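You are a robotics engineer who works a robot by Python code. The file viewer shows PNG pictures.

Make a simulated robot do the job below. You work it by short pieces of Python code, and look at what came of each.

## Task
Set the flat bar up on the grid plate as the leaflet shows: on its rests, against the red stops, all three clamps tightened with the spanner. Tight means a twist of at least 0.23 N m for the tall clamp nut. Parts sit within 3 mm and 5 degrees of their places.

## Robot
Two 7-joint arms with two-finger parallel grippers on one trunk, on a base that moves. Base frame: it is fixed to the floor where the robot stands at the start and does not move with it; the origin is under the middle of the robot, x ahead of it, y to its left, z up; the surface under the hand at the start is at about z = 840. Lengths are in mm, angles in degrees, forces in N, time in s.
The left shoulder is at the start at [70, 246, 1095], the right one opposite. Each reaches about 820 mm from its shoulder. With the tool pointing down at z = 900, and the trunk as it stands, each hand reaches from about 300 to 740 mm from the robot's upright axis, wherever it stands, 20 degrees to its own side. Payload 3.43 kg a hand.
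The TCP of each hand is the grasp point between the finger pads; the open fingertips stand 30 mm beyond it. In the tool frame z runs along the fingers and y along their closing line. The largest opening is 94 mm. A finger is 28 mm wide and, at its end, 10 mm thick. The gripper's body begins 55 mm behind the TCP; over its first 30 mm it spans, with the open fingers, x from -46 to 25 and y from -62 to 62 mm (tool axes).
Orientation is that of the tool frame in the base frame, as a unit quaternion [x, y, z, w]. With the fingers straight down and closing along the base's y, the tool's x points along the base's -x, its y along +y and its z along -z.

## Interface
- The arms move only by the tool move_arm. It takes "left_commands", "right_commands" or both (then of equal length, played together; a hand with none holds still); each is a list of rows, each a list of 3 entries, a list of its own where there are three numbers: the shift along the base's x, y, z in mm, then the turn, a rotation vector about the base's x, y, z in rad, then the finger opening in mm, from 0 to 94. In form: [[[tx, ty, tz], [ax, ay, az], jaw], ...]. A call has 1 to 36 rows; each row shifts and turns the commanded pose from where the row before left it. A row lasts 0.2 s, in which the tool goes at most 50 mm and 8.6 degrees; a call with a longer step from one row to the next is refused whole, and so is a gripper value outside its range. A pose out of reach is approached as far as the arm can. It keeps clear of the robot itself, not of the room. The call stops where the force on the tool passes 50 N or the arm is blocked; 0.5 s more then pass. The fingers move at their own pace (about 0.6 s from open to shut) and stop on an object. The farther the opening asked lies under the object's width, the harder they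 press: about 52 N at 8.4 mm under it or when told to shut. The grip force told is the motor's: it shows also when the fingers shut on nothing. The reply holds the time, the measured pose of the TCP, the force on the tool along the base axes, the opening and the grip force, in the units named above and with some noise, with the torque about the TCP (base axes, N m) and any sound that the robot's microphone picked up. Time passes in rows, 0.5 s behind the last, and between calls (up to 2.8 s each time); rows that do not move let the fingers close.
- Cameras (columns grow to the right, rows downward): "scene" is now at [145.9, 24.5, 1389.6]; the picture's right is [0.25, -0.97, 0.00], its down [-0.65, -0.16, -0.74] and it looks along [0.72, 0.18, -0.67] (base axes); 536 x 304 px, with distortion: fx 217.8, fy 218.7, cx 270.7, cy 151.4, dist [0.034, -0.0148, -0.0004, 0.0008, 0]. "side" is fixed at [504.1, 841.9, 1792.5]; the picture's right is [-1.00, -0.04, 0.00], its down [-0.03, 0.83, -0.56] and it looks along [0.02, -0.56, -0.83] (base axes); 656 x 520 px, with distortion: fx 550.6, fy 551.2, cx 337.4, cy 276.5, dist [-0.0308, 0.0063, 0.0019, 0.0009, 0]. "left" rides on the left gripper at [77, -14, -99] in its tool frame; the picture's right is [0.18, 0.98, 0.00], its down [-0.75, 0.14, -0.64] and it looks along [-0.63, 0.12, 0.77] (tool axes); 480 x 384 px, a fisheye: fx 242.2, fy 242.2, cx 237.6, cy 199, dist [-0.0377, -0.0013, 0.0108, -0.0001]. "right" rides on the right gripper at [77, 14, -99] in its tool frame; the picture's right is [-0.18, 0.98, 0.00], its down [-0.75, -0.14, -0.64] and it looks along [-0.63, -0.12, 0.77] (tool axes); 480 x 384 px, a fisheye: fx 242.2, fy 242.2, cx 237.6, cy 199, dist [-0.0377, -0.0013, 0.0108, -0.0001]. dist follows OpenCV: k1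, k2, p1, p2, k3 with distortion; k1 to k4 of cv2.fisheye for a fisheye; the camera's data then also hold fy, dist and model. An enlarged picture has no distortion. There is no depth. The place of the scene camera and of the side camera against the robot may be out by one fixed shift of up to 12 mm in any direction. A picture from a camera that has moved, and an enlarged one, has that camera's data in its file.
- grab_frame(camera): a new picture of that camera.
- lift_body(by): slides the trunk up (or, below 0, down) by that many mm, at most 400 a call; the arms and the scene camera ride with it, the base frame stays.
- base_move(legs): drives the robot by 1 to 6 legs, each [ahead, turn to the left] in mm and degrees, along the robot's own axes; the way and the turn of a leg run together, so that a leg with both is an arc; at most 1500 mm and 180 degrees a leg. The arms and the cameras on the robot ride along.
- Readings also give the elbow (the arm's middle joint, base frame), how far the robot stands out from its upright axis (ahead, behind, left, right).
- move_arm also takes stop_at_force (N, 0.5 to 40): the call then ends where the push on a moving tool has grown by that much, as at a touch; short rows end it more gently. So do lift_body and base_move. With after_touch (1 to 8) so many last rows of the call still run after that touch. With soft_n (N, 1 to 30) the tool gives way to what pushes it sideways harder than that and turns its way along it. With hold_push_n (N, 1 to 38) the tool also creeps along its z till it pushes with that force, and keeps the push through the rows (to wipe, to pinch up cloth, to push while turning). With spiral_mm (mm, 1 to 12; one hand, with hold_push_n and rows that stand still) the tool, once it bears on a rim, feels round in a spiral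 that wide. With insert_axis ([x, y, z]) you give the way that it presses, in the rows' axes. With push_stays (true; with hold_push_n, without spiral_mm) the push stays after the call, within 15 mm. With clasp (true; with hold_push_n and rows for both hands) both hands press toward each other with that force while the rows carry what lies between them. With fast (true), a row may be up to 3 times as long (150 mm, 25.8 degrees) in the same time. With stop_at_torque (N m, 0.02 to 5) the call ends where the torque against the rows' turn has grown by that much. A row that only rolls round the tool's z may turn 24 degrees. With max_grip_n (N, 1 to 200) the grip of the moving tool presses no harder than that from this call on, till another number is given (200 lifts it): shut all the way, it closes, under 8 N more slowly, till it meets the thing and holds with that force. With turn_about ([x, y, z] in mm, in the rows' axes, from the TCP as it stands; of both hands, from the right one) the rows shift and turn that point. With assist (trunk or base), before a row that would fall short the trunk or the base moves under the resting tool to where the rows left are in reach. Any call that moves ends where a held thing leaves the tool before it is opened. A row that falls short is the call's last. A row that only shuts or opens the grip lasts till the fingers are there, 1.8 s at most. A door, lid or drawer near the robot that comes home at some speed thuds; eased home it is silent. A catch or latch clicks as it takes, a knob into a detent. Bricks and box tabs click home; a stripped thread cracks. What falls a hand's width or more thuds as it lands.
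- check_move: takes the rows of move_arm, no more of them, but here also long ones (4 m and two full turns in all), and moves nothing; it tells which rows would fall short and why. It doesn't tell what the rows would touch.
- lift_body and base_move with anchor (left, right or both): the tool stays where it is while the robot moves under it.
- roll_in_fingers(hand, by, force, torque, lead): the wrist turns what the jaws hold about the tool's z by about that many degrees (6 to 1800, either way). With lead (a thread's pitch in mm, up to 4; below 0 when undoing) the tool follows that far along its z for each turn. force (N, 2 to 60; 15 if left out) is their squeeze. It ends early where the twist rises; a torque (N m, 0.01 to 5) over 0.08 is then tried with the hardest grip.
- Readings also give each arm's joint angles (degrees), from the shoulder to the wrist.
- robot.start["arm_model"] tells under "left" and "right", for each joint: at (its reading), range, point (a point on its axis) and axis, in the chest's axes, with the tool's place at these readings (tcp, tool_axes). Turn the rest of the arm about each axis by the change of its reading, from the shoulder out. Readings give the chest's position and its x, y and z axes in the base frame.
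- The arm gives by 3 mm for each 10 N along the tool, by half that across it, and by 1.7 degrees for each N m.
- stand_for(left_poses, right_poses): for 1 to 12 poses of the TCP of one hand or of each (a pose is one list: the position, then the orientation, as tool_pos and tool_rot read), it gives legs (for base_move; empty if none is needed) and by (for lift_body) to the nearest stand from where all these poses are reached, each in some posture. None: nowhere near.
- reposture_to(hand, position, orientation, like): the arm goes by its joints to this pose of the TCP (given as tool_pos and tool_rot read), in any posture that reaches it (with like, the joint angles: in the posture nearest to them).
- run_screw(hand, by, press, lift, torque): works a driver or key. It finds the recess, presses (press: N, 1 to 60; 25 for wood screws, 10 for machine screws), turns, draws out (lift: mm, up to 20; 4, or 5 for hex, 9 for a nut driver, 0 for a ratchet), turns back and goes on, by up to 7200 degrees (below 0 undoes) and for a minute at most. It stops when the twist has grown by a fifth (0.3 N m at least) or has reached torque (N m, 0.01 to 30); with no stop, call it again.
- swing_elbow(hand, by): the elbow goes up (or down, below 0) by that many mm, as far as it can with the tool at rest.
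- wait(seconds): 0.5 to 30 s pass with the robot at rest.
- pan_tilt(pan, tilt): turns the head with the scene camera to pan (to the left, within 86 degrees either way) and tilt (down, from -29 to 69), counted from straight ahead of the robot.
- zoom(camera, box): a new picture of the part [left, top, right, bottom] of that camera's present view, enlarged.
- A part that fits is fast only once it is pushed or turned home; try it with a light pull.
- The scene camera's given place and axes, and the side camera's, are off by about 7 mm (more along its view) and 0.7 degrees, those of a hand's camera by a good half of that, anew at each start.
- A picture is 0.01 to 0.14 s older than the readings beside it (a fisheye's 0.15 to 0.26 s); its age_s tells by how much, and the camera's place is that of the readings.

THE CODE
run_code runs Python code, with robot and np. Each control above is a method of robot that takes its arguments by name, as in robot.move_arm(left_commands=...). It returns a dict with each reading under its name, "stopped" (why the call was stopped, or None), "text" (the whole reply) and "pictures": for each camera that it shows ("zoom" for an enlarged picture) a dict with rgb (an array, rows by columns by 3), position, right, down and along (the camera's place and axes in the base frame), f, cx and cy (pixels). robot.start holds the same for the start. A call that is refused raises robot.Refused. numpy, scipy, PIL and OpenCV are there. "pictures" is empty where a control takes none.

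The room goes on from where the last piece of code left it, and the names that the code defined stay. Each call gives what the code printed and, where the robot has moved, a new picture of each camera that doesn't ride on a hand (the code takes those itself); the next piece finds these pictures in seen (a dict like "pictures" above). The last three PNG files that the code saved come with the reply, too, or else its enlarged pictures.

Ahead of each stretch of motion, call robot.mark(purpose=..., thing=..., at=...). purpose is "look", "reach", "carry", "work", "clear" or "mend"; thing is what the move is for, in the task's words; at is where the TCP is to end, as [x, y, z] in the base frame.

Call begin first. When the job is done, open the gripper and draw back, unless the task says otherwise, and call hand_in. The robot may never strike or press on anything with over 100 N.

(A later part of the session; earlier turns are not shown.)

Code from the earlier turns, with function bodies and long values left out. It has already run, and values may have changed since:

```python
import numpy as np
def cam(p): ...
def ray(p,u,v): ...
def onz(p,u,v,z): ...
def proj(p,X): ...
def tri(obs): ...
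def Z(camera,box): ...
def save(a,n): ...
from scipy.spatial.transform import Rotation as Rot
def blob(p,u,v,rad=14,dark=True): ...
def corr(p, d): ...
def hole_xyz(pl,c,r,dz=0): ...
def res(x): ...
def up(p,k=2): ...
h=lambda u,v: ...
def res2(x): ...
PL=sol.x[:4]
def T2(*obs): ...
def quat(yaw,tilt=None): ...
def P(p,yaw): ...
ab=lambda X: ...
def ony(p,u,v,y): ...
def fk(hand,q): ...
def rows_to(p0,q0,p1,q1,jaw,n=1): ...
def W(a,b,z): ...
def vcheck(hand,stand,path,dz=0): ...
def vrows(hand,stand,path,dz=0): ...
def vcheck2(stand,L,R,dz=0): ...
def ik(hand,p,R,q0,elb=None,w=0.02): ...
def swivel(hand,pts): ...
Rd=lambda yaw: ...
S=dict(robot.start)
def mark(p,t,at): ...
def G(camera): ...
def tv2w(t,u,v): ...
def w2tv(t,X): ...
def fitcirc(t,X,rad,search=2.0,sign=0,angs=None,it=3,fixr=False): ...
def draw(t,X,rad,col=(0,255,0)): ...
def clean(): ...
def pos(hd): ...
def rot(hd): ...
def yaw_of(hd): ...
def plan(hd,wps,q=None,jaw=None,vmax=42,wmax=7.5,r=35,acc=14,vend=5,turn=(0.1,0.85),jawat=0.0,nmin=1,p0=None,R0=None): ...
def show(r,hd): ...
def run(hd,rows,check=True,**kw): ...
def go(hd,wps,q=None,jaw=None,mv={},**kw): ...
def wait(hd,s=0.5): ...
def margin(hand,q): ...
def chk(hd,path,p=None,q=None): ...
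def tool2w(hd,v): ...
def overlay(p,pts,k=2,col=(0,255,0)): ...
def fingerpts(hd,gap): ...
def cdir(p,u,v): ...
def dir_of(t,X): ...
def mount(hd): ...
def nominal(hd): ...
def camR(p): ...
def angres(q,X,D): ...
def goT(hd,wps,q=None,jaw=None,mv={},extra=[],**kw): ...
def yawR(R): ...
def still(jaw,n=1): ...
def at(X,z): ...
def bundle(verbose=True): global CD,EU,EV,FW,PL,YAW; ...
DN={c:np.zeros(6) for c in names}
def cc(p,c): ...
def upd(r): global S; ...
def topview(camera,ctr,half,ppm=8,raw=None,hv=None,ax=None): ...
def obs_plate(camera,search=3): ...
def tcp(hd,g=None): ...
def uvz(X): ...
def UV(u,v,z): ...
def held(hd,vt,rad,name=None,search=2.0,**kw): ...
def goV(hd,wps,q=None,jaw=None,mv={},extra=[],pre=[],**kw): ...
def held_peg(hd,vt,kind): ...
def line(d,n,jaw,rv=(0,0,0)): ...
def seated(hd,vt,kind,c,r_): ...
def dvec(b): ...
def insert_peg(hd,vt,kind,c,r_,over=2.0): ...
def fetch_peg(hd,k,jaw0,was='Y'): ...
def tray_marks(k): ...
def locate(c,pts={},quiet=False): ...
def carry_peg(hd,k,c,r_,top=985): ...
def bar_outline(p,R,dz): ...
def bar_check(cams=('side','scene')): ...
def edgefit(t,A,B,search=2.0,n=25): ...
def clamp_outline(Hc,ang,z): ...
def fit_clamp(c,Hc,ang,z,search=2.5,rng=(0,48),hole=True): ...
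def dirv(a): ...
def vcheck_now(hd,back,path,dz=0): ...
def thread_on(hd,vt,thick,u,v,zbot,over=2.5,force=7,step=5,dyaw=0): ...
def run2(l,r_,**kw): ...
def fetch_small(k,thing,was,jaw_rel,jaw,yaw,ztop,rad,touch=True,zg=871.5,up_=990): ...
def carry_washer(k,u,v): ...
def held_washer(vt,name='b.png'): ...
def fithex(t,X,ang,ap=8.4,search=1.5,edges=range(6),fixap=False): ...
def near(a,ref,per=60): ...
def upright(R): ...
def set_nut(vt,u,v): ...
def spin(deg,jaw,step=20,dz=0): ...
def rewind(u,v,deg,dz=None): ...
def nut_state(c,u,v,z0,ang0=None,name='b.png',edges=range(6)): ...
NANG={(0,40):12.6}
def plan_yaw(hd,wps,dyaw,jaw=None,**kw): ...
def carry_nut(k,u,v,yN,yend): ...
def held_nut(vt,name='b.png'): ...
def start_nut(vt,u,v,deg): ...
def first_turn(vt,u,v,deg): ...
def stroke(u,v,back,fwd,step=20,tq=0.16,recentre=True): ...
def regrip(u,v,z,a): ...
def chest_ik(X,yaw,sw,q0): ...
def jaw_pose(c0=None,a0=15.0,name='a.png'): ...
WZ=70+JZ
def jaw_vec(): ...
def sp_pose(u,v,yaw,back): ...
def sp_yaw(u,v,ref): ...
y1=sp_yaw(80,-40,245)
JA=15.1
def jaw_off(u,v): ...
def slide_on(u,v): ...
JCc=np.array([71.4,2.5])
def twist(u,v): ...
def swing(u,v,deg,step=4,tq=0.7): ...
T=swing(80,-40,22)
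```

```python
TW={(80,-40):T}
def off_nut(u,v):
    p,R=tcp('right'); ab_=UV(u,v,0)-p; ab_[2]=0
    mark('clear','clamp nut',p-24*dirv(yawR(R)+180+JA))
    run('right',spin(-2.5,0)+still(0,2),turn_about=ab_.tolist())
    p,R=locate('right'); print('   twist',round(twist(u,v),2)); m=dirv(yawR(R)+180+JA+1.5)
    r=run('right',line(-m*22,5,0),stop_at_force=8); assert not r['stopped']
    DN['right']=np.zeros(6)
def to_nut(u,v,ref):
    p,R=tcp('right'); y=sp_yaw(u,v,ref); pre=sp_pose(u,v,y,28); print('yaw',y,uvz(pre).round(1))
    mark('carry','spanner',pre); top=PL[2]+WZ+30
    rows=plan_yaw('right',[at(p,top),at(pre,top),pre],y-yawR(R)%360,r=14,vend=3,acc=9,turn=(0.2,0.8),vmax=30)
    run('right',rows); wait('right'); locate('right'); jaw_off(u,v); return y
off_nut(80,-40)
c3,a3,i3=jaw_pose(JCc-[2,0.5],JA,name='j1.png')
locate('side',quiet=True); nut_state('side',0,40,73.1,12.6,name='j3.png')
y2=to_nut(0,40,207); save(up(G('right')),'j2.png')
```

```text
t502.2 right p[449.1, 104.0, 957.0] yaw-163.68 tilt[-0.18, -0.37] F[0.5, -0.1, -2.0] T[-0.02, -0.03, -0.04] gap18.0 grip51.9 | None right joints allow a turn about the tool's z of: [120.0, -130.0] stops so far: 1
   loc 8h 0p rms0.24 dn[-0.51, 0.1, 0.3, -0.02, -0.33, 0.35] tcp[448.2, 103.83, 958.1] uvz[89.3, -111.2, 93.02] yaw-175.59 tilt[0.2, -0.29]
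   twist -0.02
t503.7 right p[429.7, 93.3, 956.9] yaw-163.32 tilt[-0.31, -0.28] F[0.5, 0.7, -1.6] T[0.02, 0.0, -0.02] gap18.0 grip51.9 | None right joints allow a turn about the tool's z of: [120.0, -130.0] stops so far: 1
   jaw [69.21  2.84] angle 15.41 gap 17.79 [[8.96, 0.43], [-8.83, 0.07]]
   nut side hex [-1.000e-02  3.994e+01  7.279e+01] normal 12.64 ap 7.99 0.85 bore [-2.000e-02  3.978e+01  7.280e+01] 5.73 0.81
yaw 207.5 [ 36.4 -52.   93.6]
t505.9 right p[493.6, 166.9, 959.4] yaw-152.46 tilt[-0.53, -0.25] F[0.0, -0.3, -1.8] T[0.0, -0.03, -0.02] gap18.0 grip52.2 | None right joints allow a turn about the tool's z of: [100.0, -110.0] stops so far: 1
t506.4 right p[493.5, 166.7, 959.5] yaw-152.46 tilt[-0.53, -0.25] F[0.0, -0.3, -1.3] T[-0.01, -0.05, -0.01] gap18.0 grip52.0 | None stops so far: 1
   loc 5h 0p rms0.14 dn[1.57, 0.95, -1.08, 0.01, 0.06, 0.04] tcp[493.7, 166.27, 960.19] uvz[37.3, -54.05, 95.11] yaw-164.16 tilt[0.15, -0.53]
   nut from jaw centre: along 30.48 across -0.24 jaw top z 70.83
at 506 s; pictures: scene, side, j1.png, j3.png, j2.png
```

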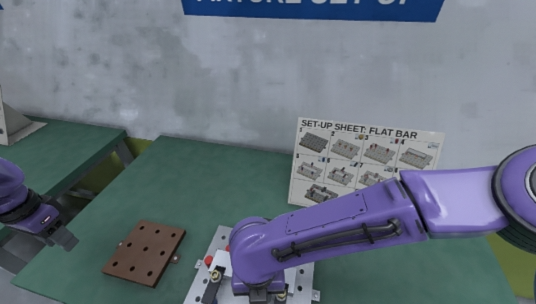

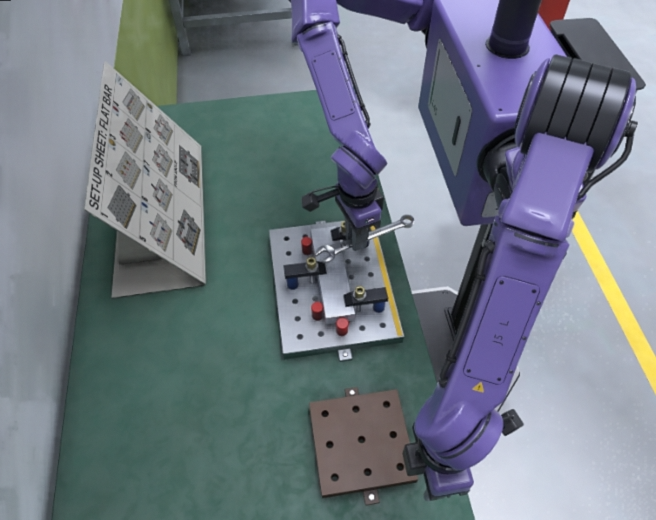

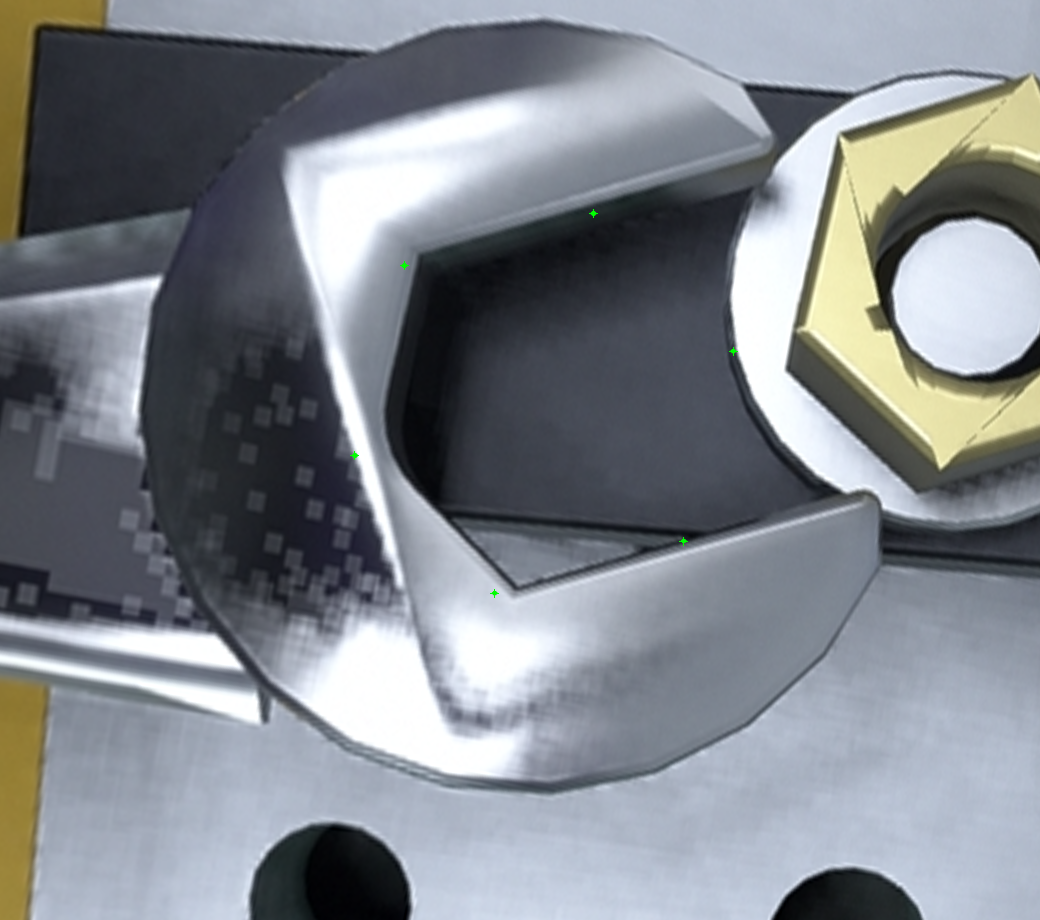

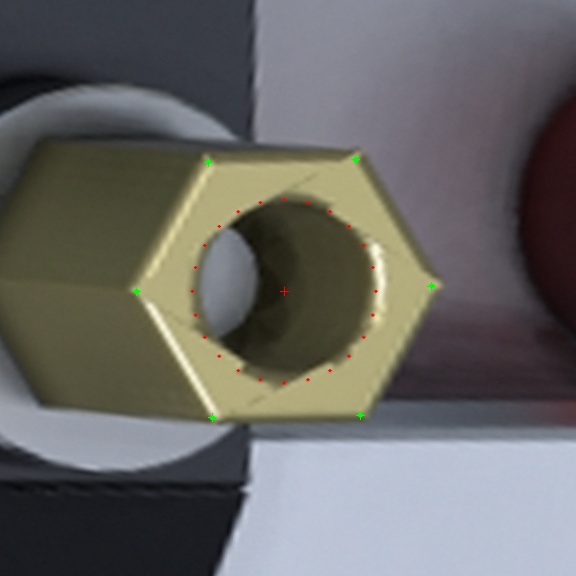

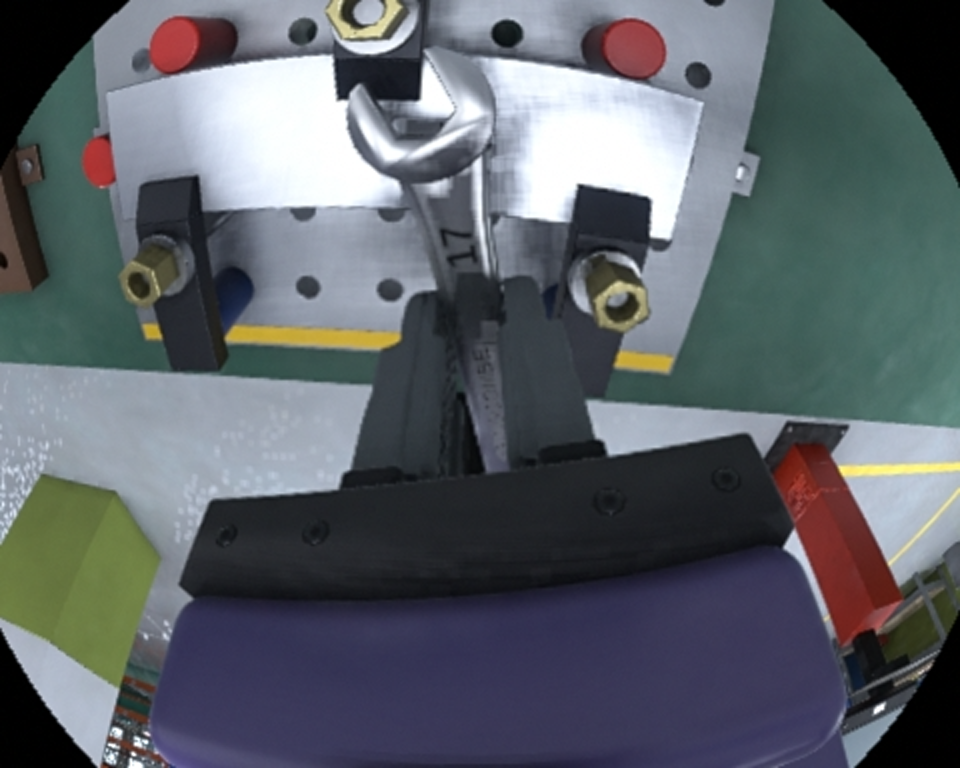

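```python
al=slide_on(0,40)
print(S['right_ft_force'],S['right_ft_torque'])
save(G('right')['rgb'],'a.png')
```

```text
t508.1 right p[504.3, 175.7, 957.8] yaw-153.18 tilt[-0.03, -0.36] F[2.3, -1.5, -1.6] T[-0.03, -0.07, -0.15] gap18.0 grip52.0 | stopped in row 6 (right hand): the force on the tool changed by as much as was asked; the commanded pose now lies on the row's line, as far along as the tool got right joints allow a turn about the tool's z of: [100.0, -110.0] stops so far: 1 stopped in row 6 (right hand): the force on the tool changed by as much as was asked; the commanded pose now lies on the row's line, as far along as the tool got
t508.6 right p[505.3, 174.1, 956.6] yaw-152.34 tilt[0.39, 0.33] F[1.3, -2.1, -1.8] T[-0.05, -0.03, -0.12] gap18.0 grip52.1 | None stops so far: 1
   loc 5h 0p rms0.53 dn[0.42, 1.67, -0.52, -0.15, -0.2, 0.66] tcp[502.85, 174.52, 958.09] uvz[31.06, -43.43, 93.01] yaw-164.71 tilt[0.09, 0.36]
   nut from jaw centre: along 17.99 across 0.87 jaw top z 69.8
[1.3, -2.1, -1.8] [-0.05, -0.03, -0.12]
at 509 s; pictures: scene, side, a.png
```

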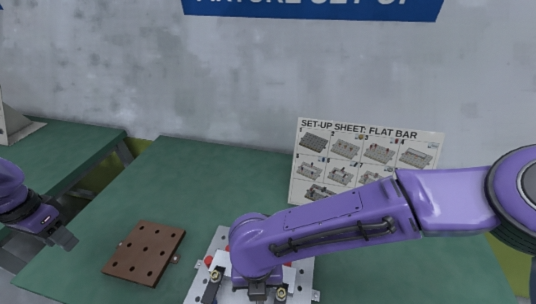

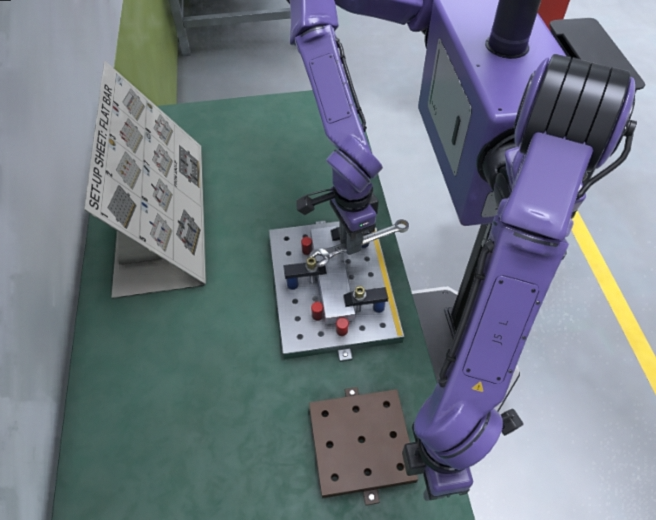

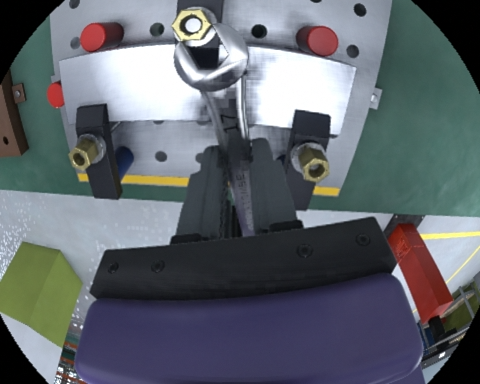

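```python
z=Z('right',[150,0,270,100]); save(z['rgb'],'a.png')
p,R=tcp('right')
t=topview('right',UV(0,40,70),30,ppm=14,hv=30); save(t['rgb'] if 'rgb' in t else t['ov'],'b.png')
z=Z('side',[290,235,360,290]); save(z['rgb'],'c.png')
print(t.keys())
```

```text
dict_keys(['rgb', 'ctr', 'half', 'hv', 'ppm', 'e1', 'e2', 'z', 'zc', 'camera'])
at 509 s; pictures: a.png, b.png, c.png
```

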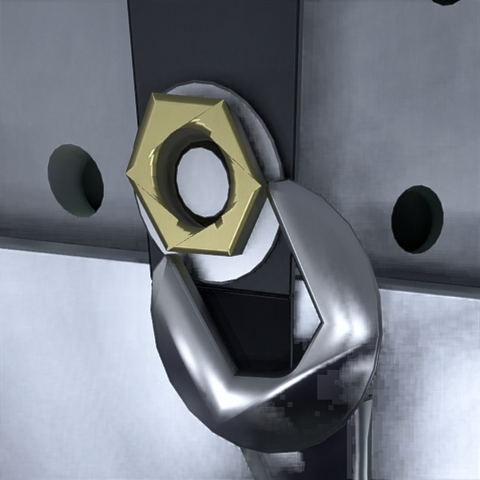

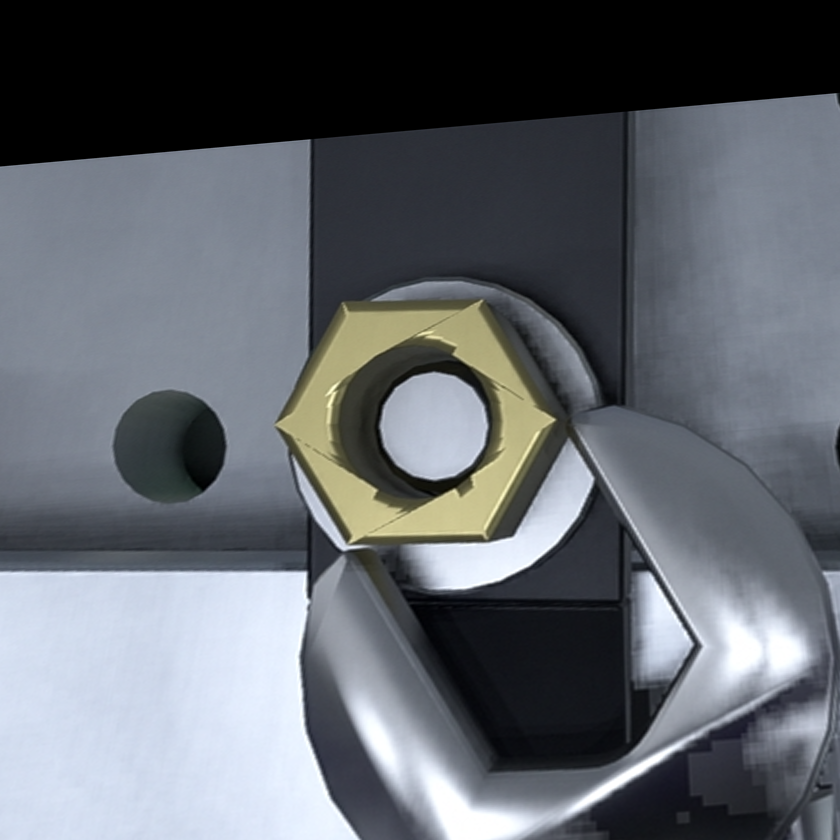

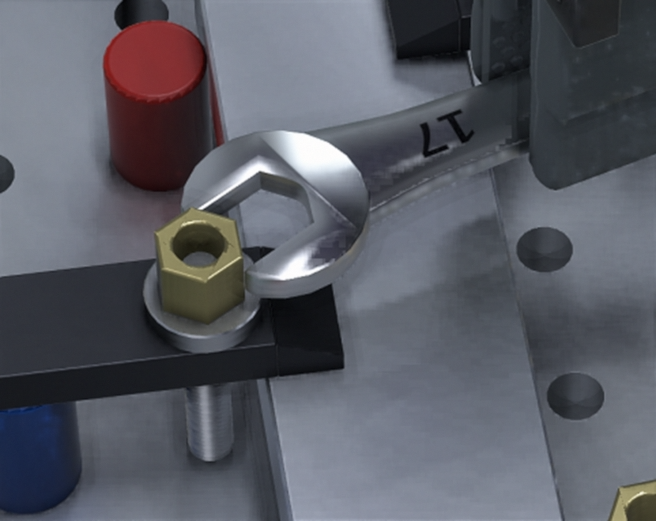

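```python
p,R=tcp('right'); m=dirv(yawR(R)+180+JA); n_=np.cross([0,0,1],m)
mark('work','spanner',p+18*m+0.8*n_)
r=run('right',line(0.8*n_-0.3*m,1,0)+still(0,1)+line(m*3,2,0)+line(m*15.8,5,0)+still(0,2),stop_at_force=6)
wait('right'); locate('right'); jaw_off(0,40)
t=topview('right',UV(0,40,70),30,ppm=14,hv=30); save(t['rgb'],'b.png')
```

```text
t510.9 right p[516.9, 185.5, 957.9] yaw-152.59 tilt[0.31, 0.19] F[-0.4, -2.7, -2.2] T[-0.11, -0.04, -0.22] gap18.0 grip52.0 | None right joints allow a turn about the tool's z of: [100.0, -110.0] stops so far: 1
t511.5 right p[516.9, 185.5, 957.9] yaw-152.71 tilt[0.31, 0.19] F[0.8, -2.9, -1.7] T[-0.09, -0.06, -0.24] gap18.0 grip51.8 | None stops so far: 1
   loc 7h 0p rms0.16 dn[0.19, -0.98, 0.32, 0.05, 0.03, -0.09] tcp[516.09, 185.97, 958.2] uvz[22.5, -28.15, 93.12] yaw-164.28 tilt[-0.05, 0.39]
   nut from jaw centre: along 0.33 across 0.66 jaw top z 70.0
at 511 s; pictures: scene, side, b.png
```

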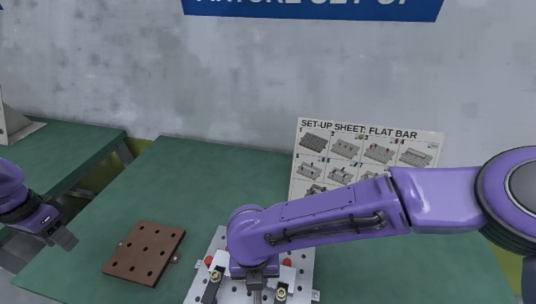

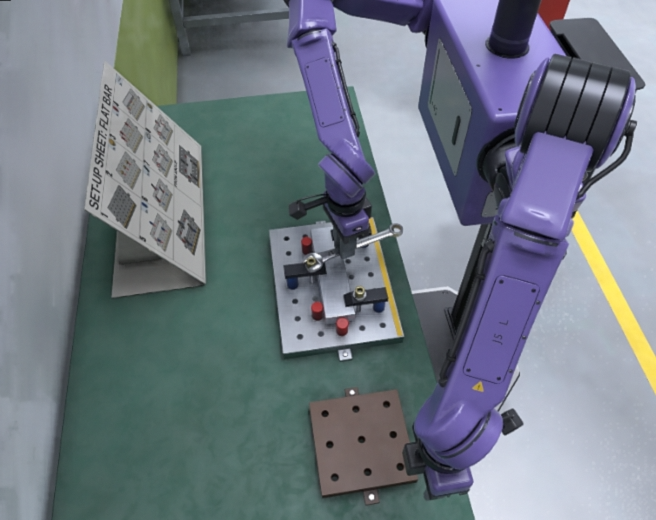

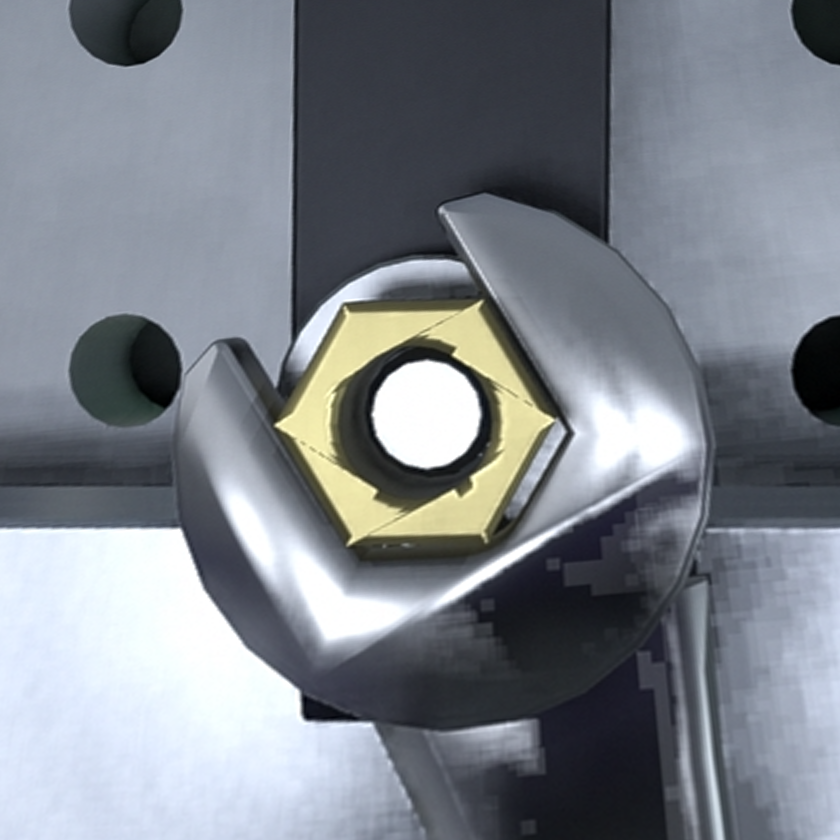

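```python
p,R=tcp('right'); c_=UV(0,40,0); e_=c_+Rot.from_euler('z',-45,degrees=True).apply(p-c_)
mark('work','clamp nut',e_)
T=swing(0,40,45)
t=topview('right',UV(0,40,70),30,ppm=14,hv=30); save(t['rgb'],'b.png')
z=Z('side',[280,230,420,340]); save(z['rgb'],'c.png')
```

```text
t514.7 right p[509.1, 240.7, 957.2] yaw162.51 tilt[0.29, -0.39] F[0.9, -7.9, 0.4] T[-0.38, -0.01, -0.18] gap18.0 grip52.4 | None right joints allow a turn about the tool's z of: [10.0, -150.0] stops so far: 1
   loc 6h 0p rms0.15 dn[-0.12, -0.18, -1.07, 0.0, 0.05, -0.0] tcp[508.76, 239.88, 957.89] uvz[-31.77, -24.48, 92.81] yaw151.02 tilt[0.5, 0.19]
   TWIST 0.353
   nut from jaw centre: along 0.51 across 0.99 jaw top z 69.7
at 515 s; pictures: scene, side, b.png, c.png
```

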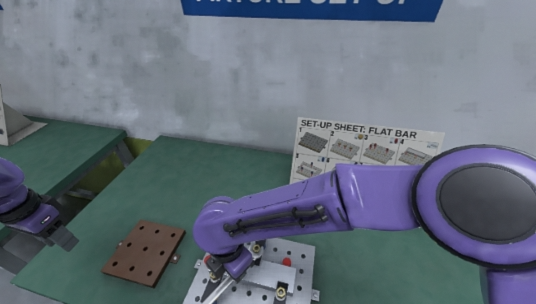

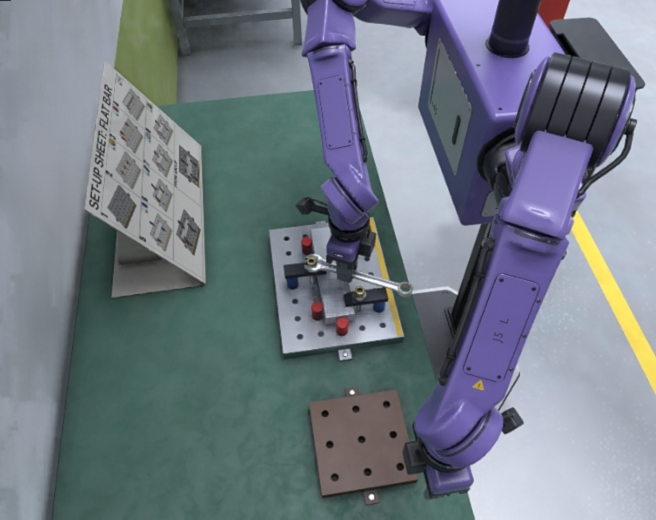

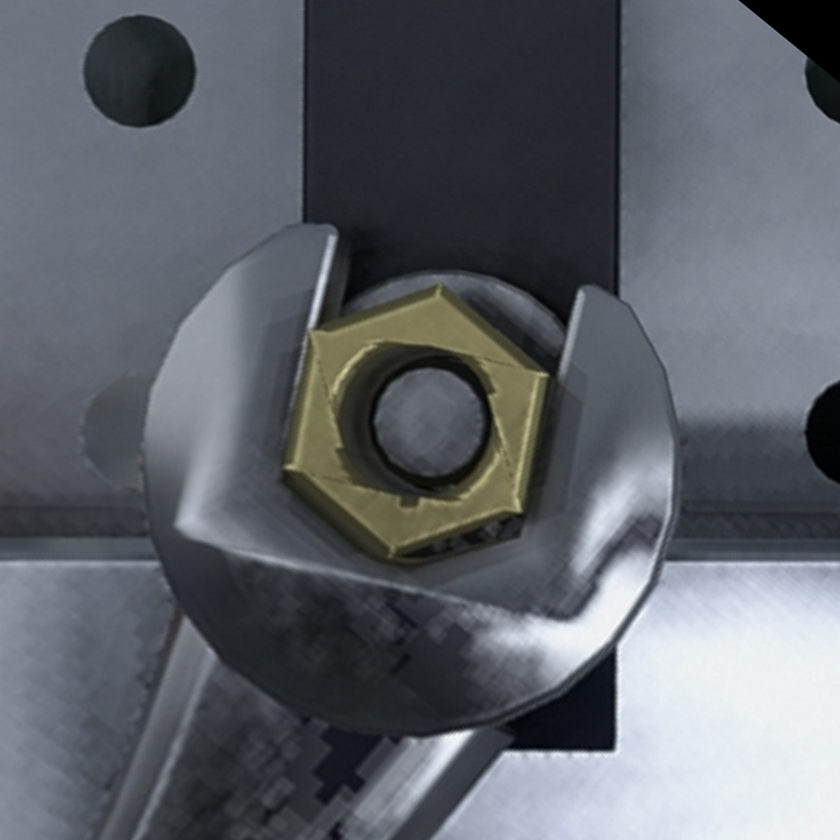

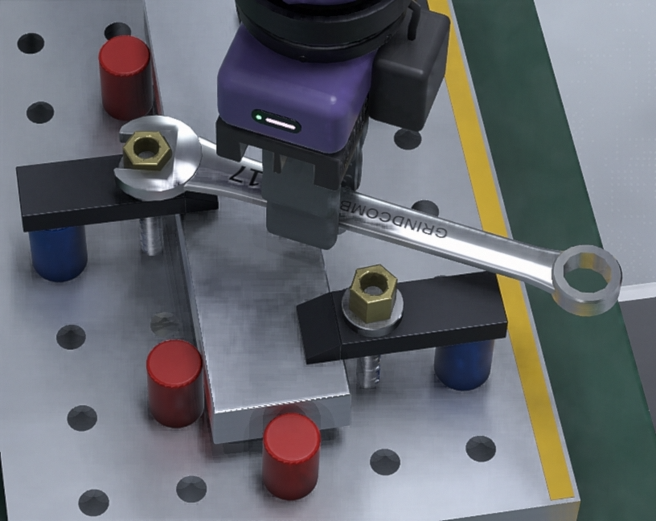

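```python
p,R=tcp('right'); c_=UV(0,40,0); e_=c_+Rot.from_euler('z',-4,degrees=True).apply(p-c_)
mark('work','clamp nut',e_)
T=swing(0,40,4,step=2)
z=Z('side',[280,230,420,340]); save(z['rgb'],'c.png')
```

```text
t516.0 right p[511.1, 245.0, 957.4] yaw159.13 tilt[0.16, -0.38] F[-1.1, -6.9, -1.9] T[-0.15, -0.07, -0.07] gap18.0 grip52.3 | None right joints allow a turn about the tool's z of: [20.0, -160.0] stops so far: 1
   loc 6h 0p rms0.25 dn[0.0, -0.37, -0.81, 0.03, -0.01, -0.07] tcp[510.24, 244.02, 957.87] uvz[-35.54, -22.2, 92.8] yaw147.49 tilt[0.42, 0.03]
   TWIST 0.424
   nut from jaw centre: along 0.33 across 1.05 jaw top z 69.49
at 516 s; pictures: scene, side, c.png
```

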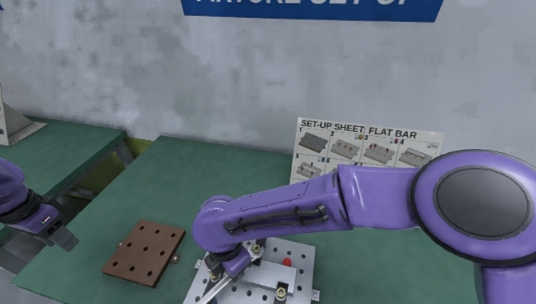

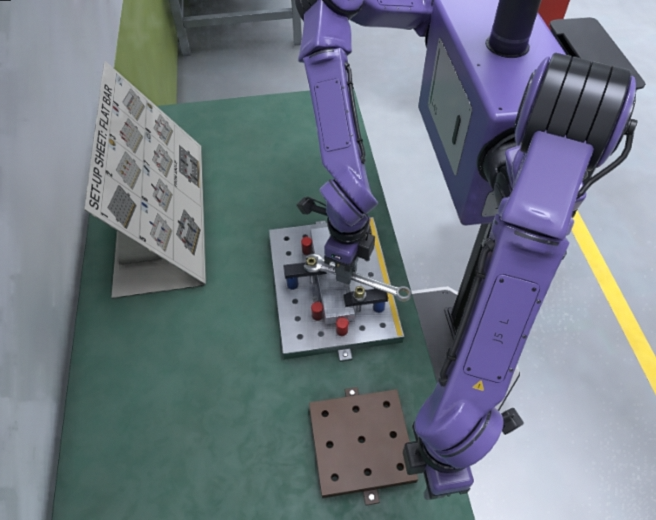

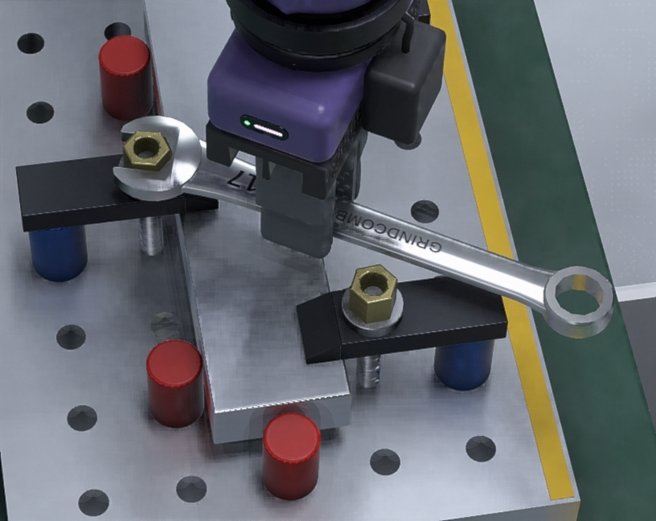

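```python
TW[(0,40)]=T
off_nut(0,40)
p,R=tcp('right'); y=sp_yaw(-80,-40,241); pre=sp_pose(-80,-40,y,28); print(y,yawR(R),uvz(p).round(1),uvz(pre).round(1),WZ)
y2=sp_yaw(-80,-40,181); print(y2,uvz(sp_pose(-80,-40,y2,28)).round(1))
z=Z('side',[280,230,420,340]); save(z['rgb'],'c.png')
print(S['right_joints'] if 'right_joints' in S else [k for k in S])
```

```text
t516.9 right p[509.8, 242.4, 957.8] yaw160.77 tilt[0.53, -0.32] F[0.0, -3.1, 0.8] T[-0.18, -0.09, -0.3] gap18.0 grip51.4 | None right joints allow a turn about the tool's z of: [20.0, -150.0] stops so far: 1
   loc 6h 0p rms0.29 dn[0.76, -0.3, -0.56, -0.03, 0.03, 0.03] tcp[508.98, 242.42, 957.71] uvz[-34.21, -23.75, 92.63] yaw149.16 tilt[0.43, 0.35]
   twist -0.09
t518.6 right p[488.1, 245.3, 957.4] yaw161.24 tilt[0.34, -0.06] F[0.6, 1.1, -1.8] T[0.02, 0.0, -0.03] gap18.0 grip52.1 | None right joints allow a turn about the tool's z of: [10.0, -160.0] stops so far: 1
241.2 161.36052171824605 [-41.9 -43.6  92.6] [  1.3 -96.4  93.6] 93.6
181.2 [ -88.2 -138.6   93.6]
['stopped', 'text', 'time', 'left_tool_pos', 'left_tool_rot', 'left_ft_force', 'left_ft_torque', 'left_finger_gap', 'left_grip_force', 'left_joint angles', 'left_elbow', 'right_tool_pos', 'right_tool_rot', 'right_ft_force', 'right_ft_torque', 'right_finger_gap', 'right_grip_force', 'right_joint angles', 'right_elbow', 'trunk travel left (down, up)', 'robot x, y, heading', 'stands out', 'chest position', 'chest axes', 'head pan, tilt', 'pictures', 'arm_model', "right joints allow a turn about the tool's z of", 'left_mean force', 'right_mean force', "left joints allow a turn about the tool's z of", 'stopped in row 5 (left hand)', 'stopped in row 7 (left hand)', 'stopped in row 8 (left hand)', 'stopped in row 6 (left hand)', 'stopped in row 10 (left hand)',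 'stopped in row 6 (right hand)', 'stopped in row 11 (right hand)', 'stopped in row 9 (right hand)', 'stopped in row 5 (right hand)', 'fingers rolled', 'strokes', 'stopped in row 16 (right hand)', 'stopped in row 8 (right hand)', 'stops so far', 'stopped in row 10 (right hand)', 'stopped in row 7 (right hand)', 'stopped in row 17 (right hand)', 'stopped in row 4 (right hand)']
at 519 s; pictures: scene, side, c.png
```

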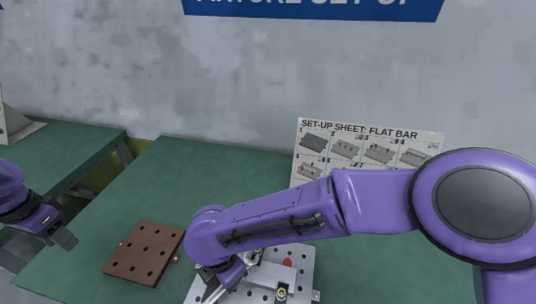

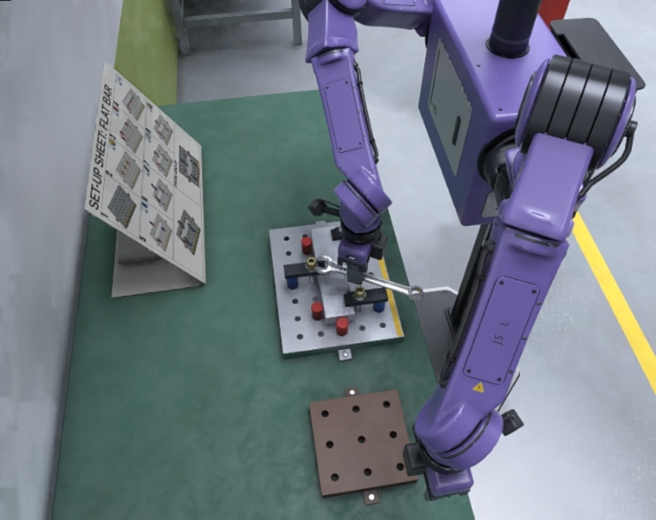

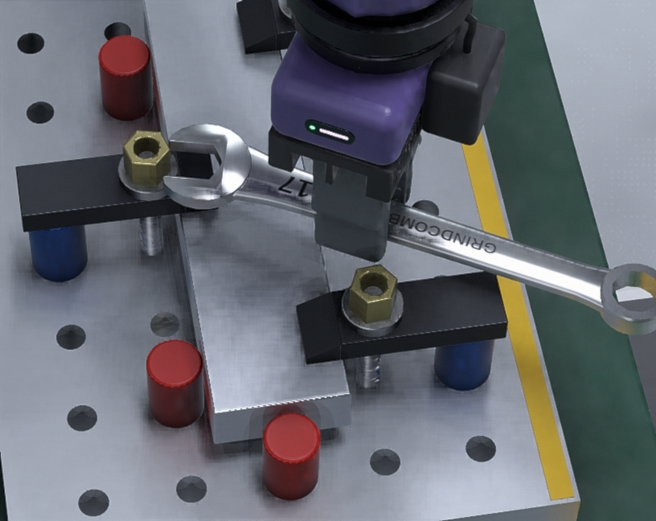

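```python
print(S['stands out'],S['chest position'],S['right_joint angles'],S['right_elbow'])
g=G('side'); print(g.keys())
import cv2
def prj(g,X):
    d=np.array(X)-g['position']; x=d@g['right']/(d@g['along']); y=d@g['down']/(d@g['along'])
    return np.array([g['cx']+g['f']*x,g['cy']+g['f']*y])
z=Z('side',[300,140,540,380]); im=z['rgb'].copy()
for yy in range(241,185,-5):
    P_=sp_pose(-80,-40,yy,0); E_=P_+140*dirv(yy); E_[2]=PL[2]+66
    cv2.circle(im,tuple(prj(z,E_).astype(int).tolist()),3,(255,0,0),-1)
    print(yy,uvz(E_).round(0),end='; ')
save(im,'a.png')
```

```text
[394.0, 272.0, 620.0, 315.0] [217.9, 26.6, 1207.5] [117.4, -18.8, 63.8, 92.3, -42.6, -67.3, -35.4] [548.8, -40.0, 1317.0]
dict_keys(['position', 'right', 'down', 'along', 'f', 'cx', 'cy', 'fy', 'dist', 'model', 'age_s', 'rgb'])
241 [  82. -176.   66.]; 236 [  70. -189.   66.]; 231 [  56. -202.   66.]; 226 [  41. -213.   66.]; 221 [  26. -223.   66.]; 216 [  10. -232.   66.]; 211 [  -7. -239.   66.]; 206 [ -25. -244.   66.]; 201 [ -43. -248.   66.]; 196 [ -61. -251.   66.]; 191 [ -80. -251.   66.]; 186 [ -98. -251.   66.];
at 519 s; pictures: a.png
```

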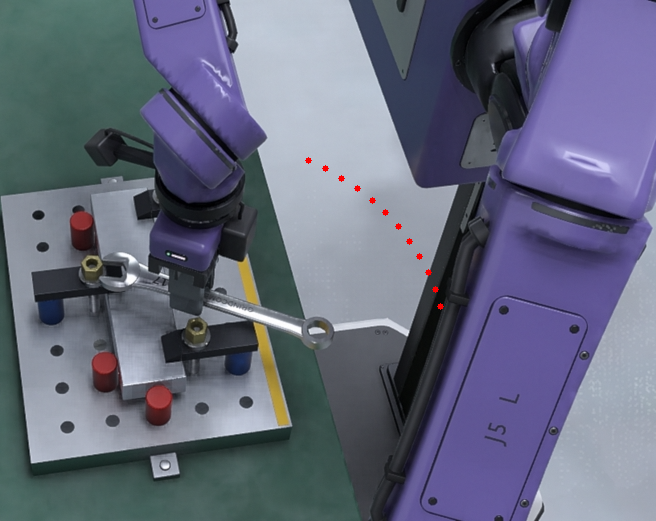

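```python
def ray(g,px):
    d=np.array(g['along'])+np.array(g['right'])*(px[0]-g['cx'])/g['f']+np.array(g['down'])*(px[1]-g['cy'])/g['f']; return np.array(g['position']),d
o,d=ray(z,(418,187))
B=np.array([217.9,26.6,0]); ea=dirv(11.1); el=dirv(101.1)
for zz in (850,900,950,1000,1050,1100):
    X=o+d*(zz-o[2])/d[2]; print(zz,round((X-B)@ea),round((X-B)@el),uvz(X).round(0))
for yy in range(241,185,-10):
    P_=sp_pose(-80,-40,yy,0); E_=P_+140*dirv(yy); print(yy,'ring end ahead',round((E_-B)@ea),'left',round((E_-B)@el))
save(G('side')['rgb'],'a.png')
```

```text
850 49 23 [  96. -303.  -15.]
900 69 61 [  58. -282.   35.]
950 90 99 [  20. -261.   85.]
1000 111 138 [ -18. -240.  135.]
1050 131 176 [ -56. -219.  185.]
1100 152 214 [ -94. -198.  235.]
241 ring end ahead 176 left 38
231 ring end ahead 150 left 64
221 ring end ahead 129 left 94
211 ring end ahead 113 left 127
201 ring end ahead 103 left 163
191 ring end ahead 99 left 199
at 519 s; pictures: a.png
```

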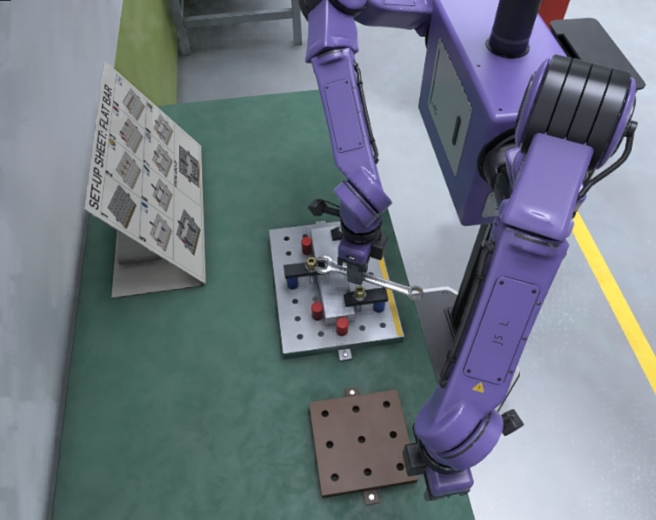

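```python
z2=Z('side',[380,60,540,260]); save(z2['rgb'],'a.png')
g=G('side')
for zz in (900,950,1000,1050,1100):
    out=[]
    for px in ((464,226),(419,104)):
        o,d=ray(g,px); X=o+d*(zz-o[2])/d[2]; out.append((round((X-B)@ea),round((X-B)@el)))
    print(zz,out)
```

```text
900 [(66, 63), (68, -332)]
950 [(87, 101), (88, -272)]
1000 [(108, 139), (109, -211)]
1050 [(128, 177), (130, -151)]
1100 [(149, 216), (151, -91)]
at 519 s; pictures: a.png
```

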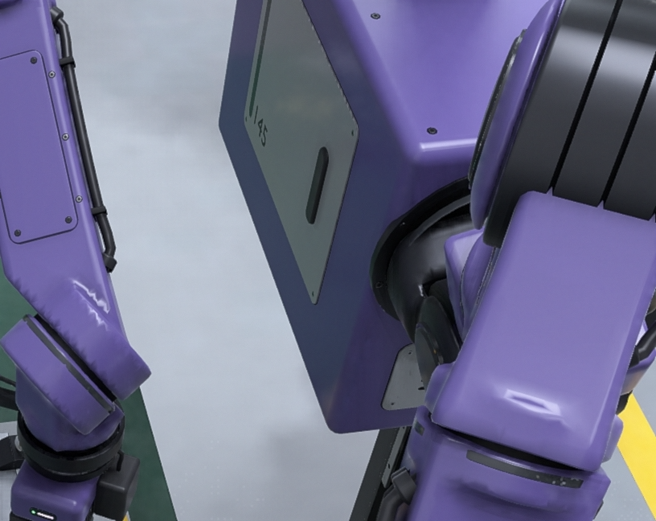

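```python
y=to_nut(-80,-40,241)
print(nut_state('right',-80,-40,74,46.3,name='b.png'))
c_,a_,_=jaw_pose(JCc,JA,name='a.png')
```

```text
yaw 241.2 [  1.3 -96.4  93.6]
t522.8 right p[445.3, 191.9, 960.9] yaw-119.33 tilt[-0.1, -0.06] F[-0.7, -0.6, -1.1] T[-0.02, 0.02, -0.01] gap17.6 grip51.9 | None right joints allow a turn about the tool's z of: [120.0, -90.0] stops so far: 1
t523.3 right p[445.2, 191.9, 960.8] yaw-119.33 tilt[-0.04, -0.16] F[1.0, -0.7, -0.7] T[0.02, 0.01, -0.02] gap17.6 grip52.3 | None stops so far: 1
   loc 7h 0p rms0.29 dn[-0.75, 1.47, -0.72, 0.02, 0.06, 0.04] tcp[444.68, 192.54, 960.94] uvz[1.7, -96.77, 95.87] yaw-130.93 tilt[0.07, -0.08]
   nut from jaw centre: along 28.72 across 0.66 jaw top z 72.14
   nut right hex [-79.91 -40.61  73.33] normal 45.86 ap 8.35 0.72 bore [-79.98 -40.12  73.95] 5.57 0.82
(np.float64(73.33), np.float64(45.863535840174634))
   jaw [70.93  2.4 ] angle 15.33 gap 16.88 [[8.44, 0.05], [-8.44, 0.08]]
at 523 s; pictures: scene, side, b.png, a.png
```

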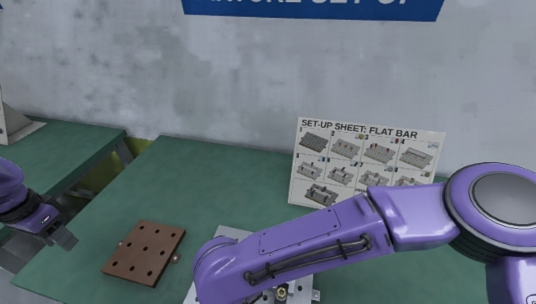

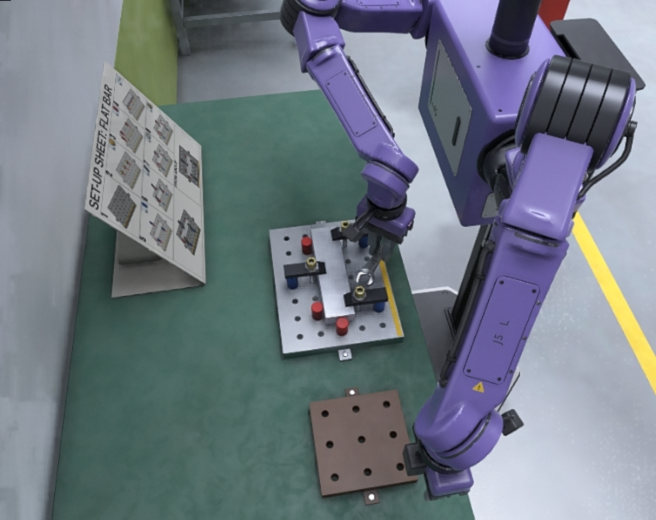

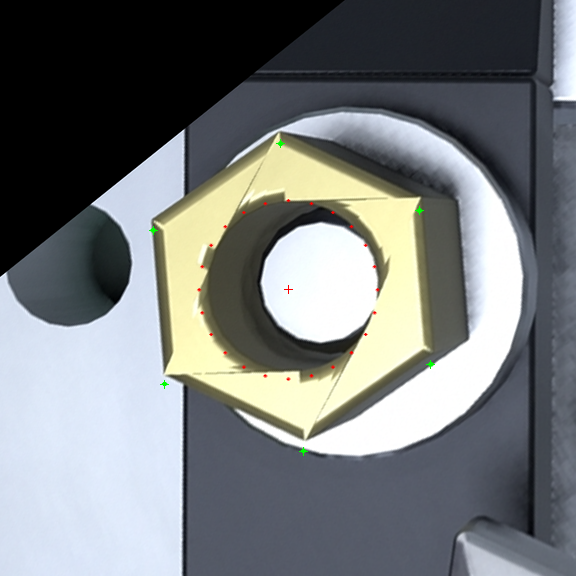

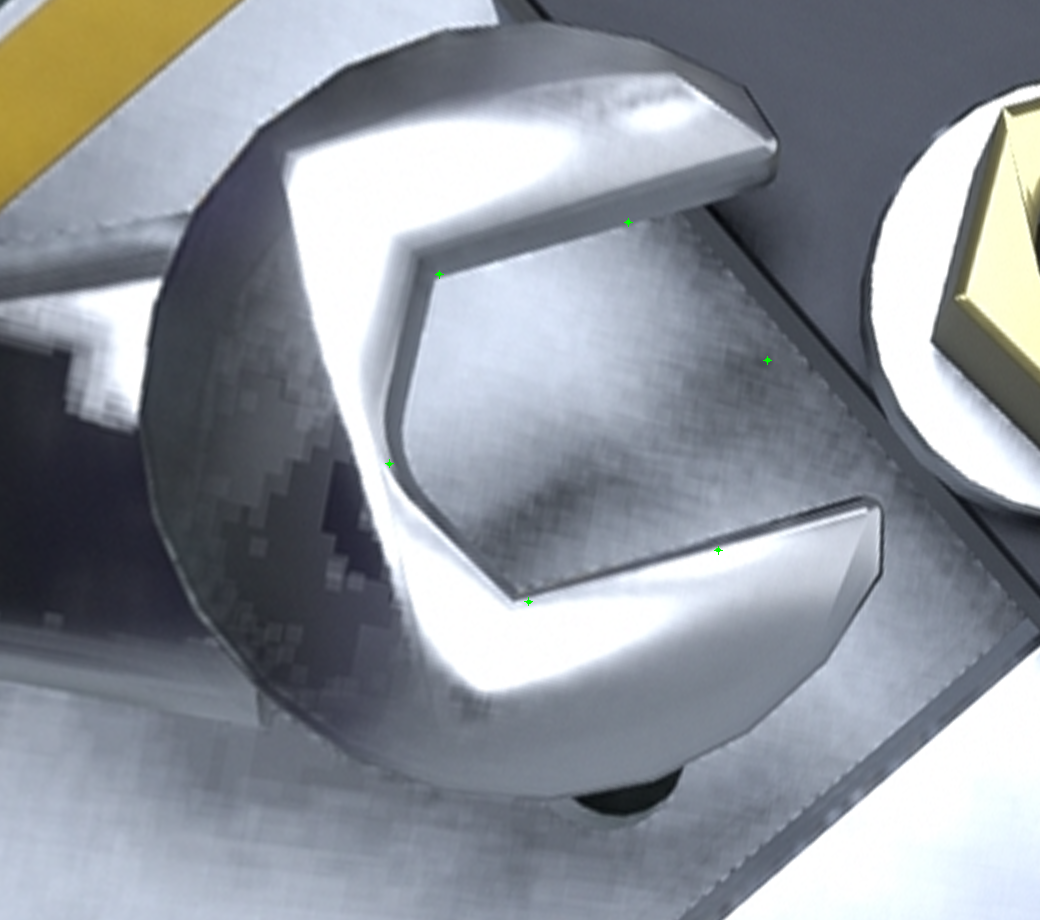

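```python
JCc=np.array([71.2,3.05]); JA=15.3; NANG[(-80,-40)]=46.1
u,v=-80,-40
p,R=tcp('right'); y=sp_yaw(u,v,yawR(R)%360); a_=sp_pose(u,v,y,21); dy=(y-yawR(R)+180)%360-180; print(y,dy)
mark('work','spanner',sp_pose(u,v,y,0))
r=run('right',line(a_-p,3,0,rv=upright(R)+[0,0,np.radians(dy)])+still(0,1),stop_at_force=6)
wait('right'); locate('right'); jaw_off(u,v)
t=topview('right',UV(u,v,70),30,ppm=14,hv=30); save(t['rgb'],'b.png')
```

```text
240.8 0.11278530339620829
t524.3 right p[447.4, 199.7, 956.3] yaw-118.66 tilt[-0.1, -0.06] F[0.9, -0.6, -0.5] T[0.02, 0.0, 0.01] gap17.6 grip51.4 | None right joints allow a turn about the tool's z of: [110.0, -90.0] stops so far: 1
t524.8 right p[447.2, 199.7, 956.3] yaw-118.66 tilt[0.0, 0.0] F[0.1, 0.7, -1.9] T[0.04, -0.03, 0.02] gap17.6 grip51.9 | None stops so far: 1
   loc 7h 0p rms0.16 dn[-0.07, 0.87, -0.24, -0.0, -0.03, 0.0] tcp[447.45, 200.14, 957.31] uvz[-5.2, -92.54, 92.23] yaw-130.42 tilt[0.09, -0.08]
   nut from jaw centre: along 20.6 across 0.01 jaw top z 68.48
at 525 s; pictures: scene, side, b.png
```

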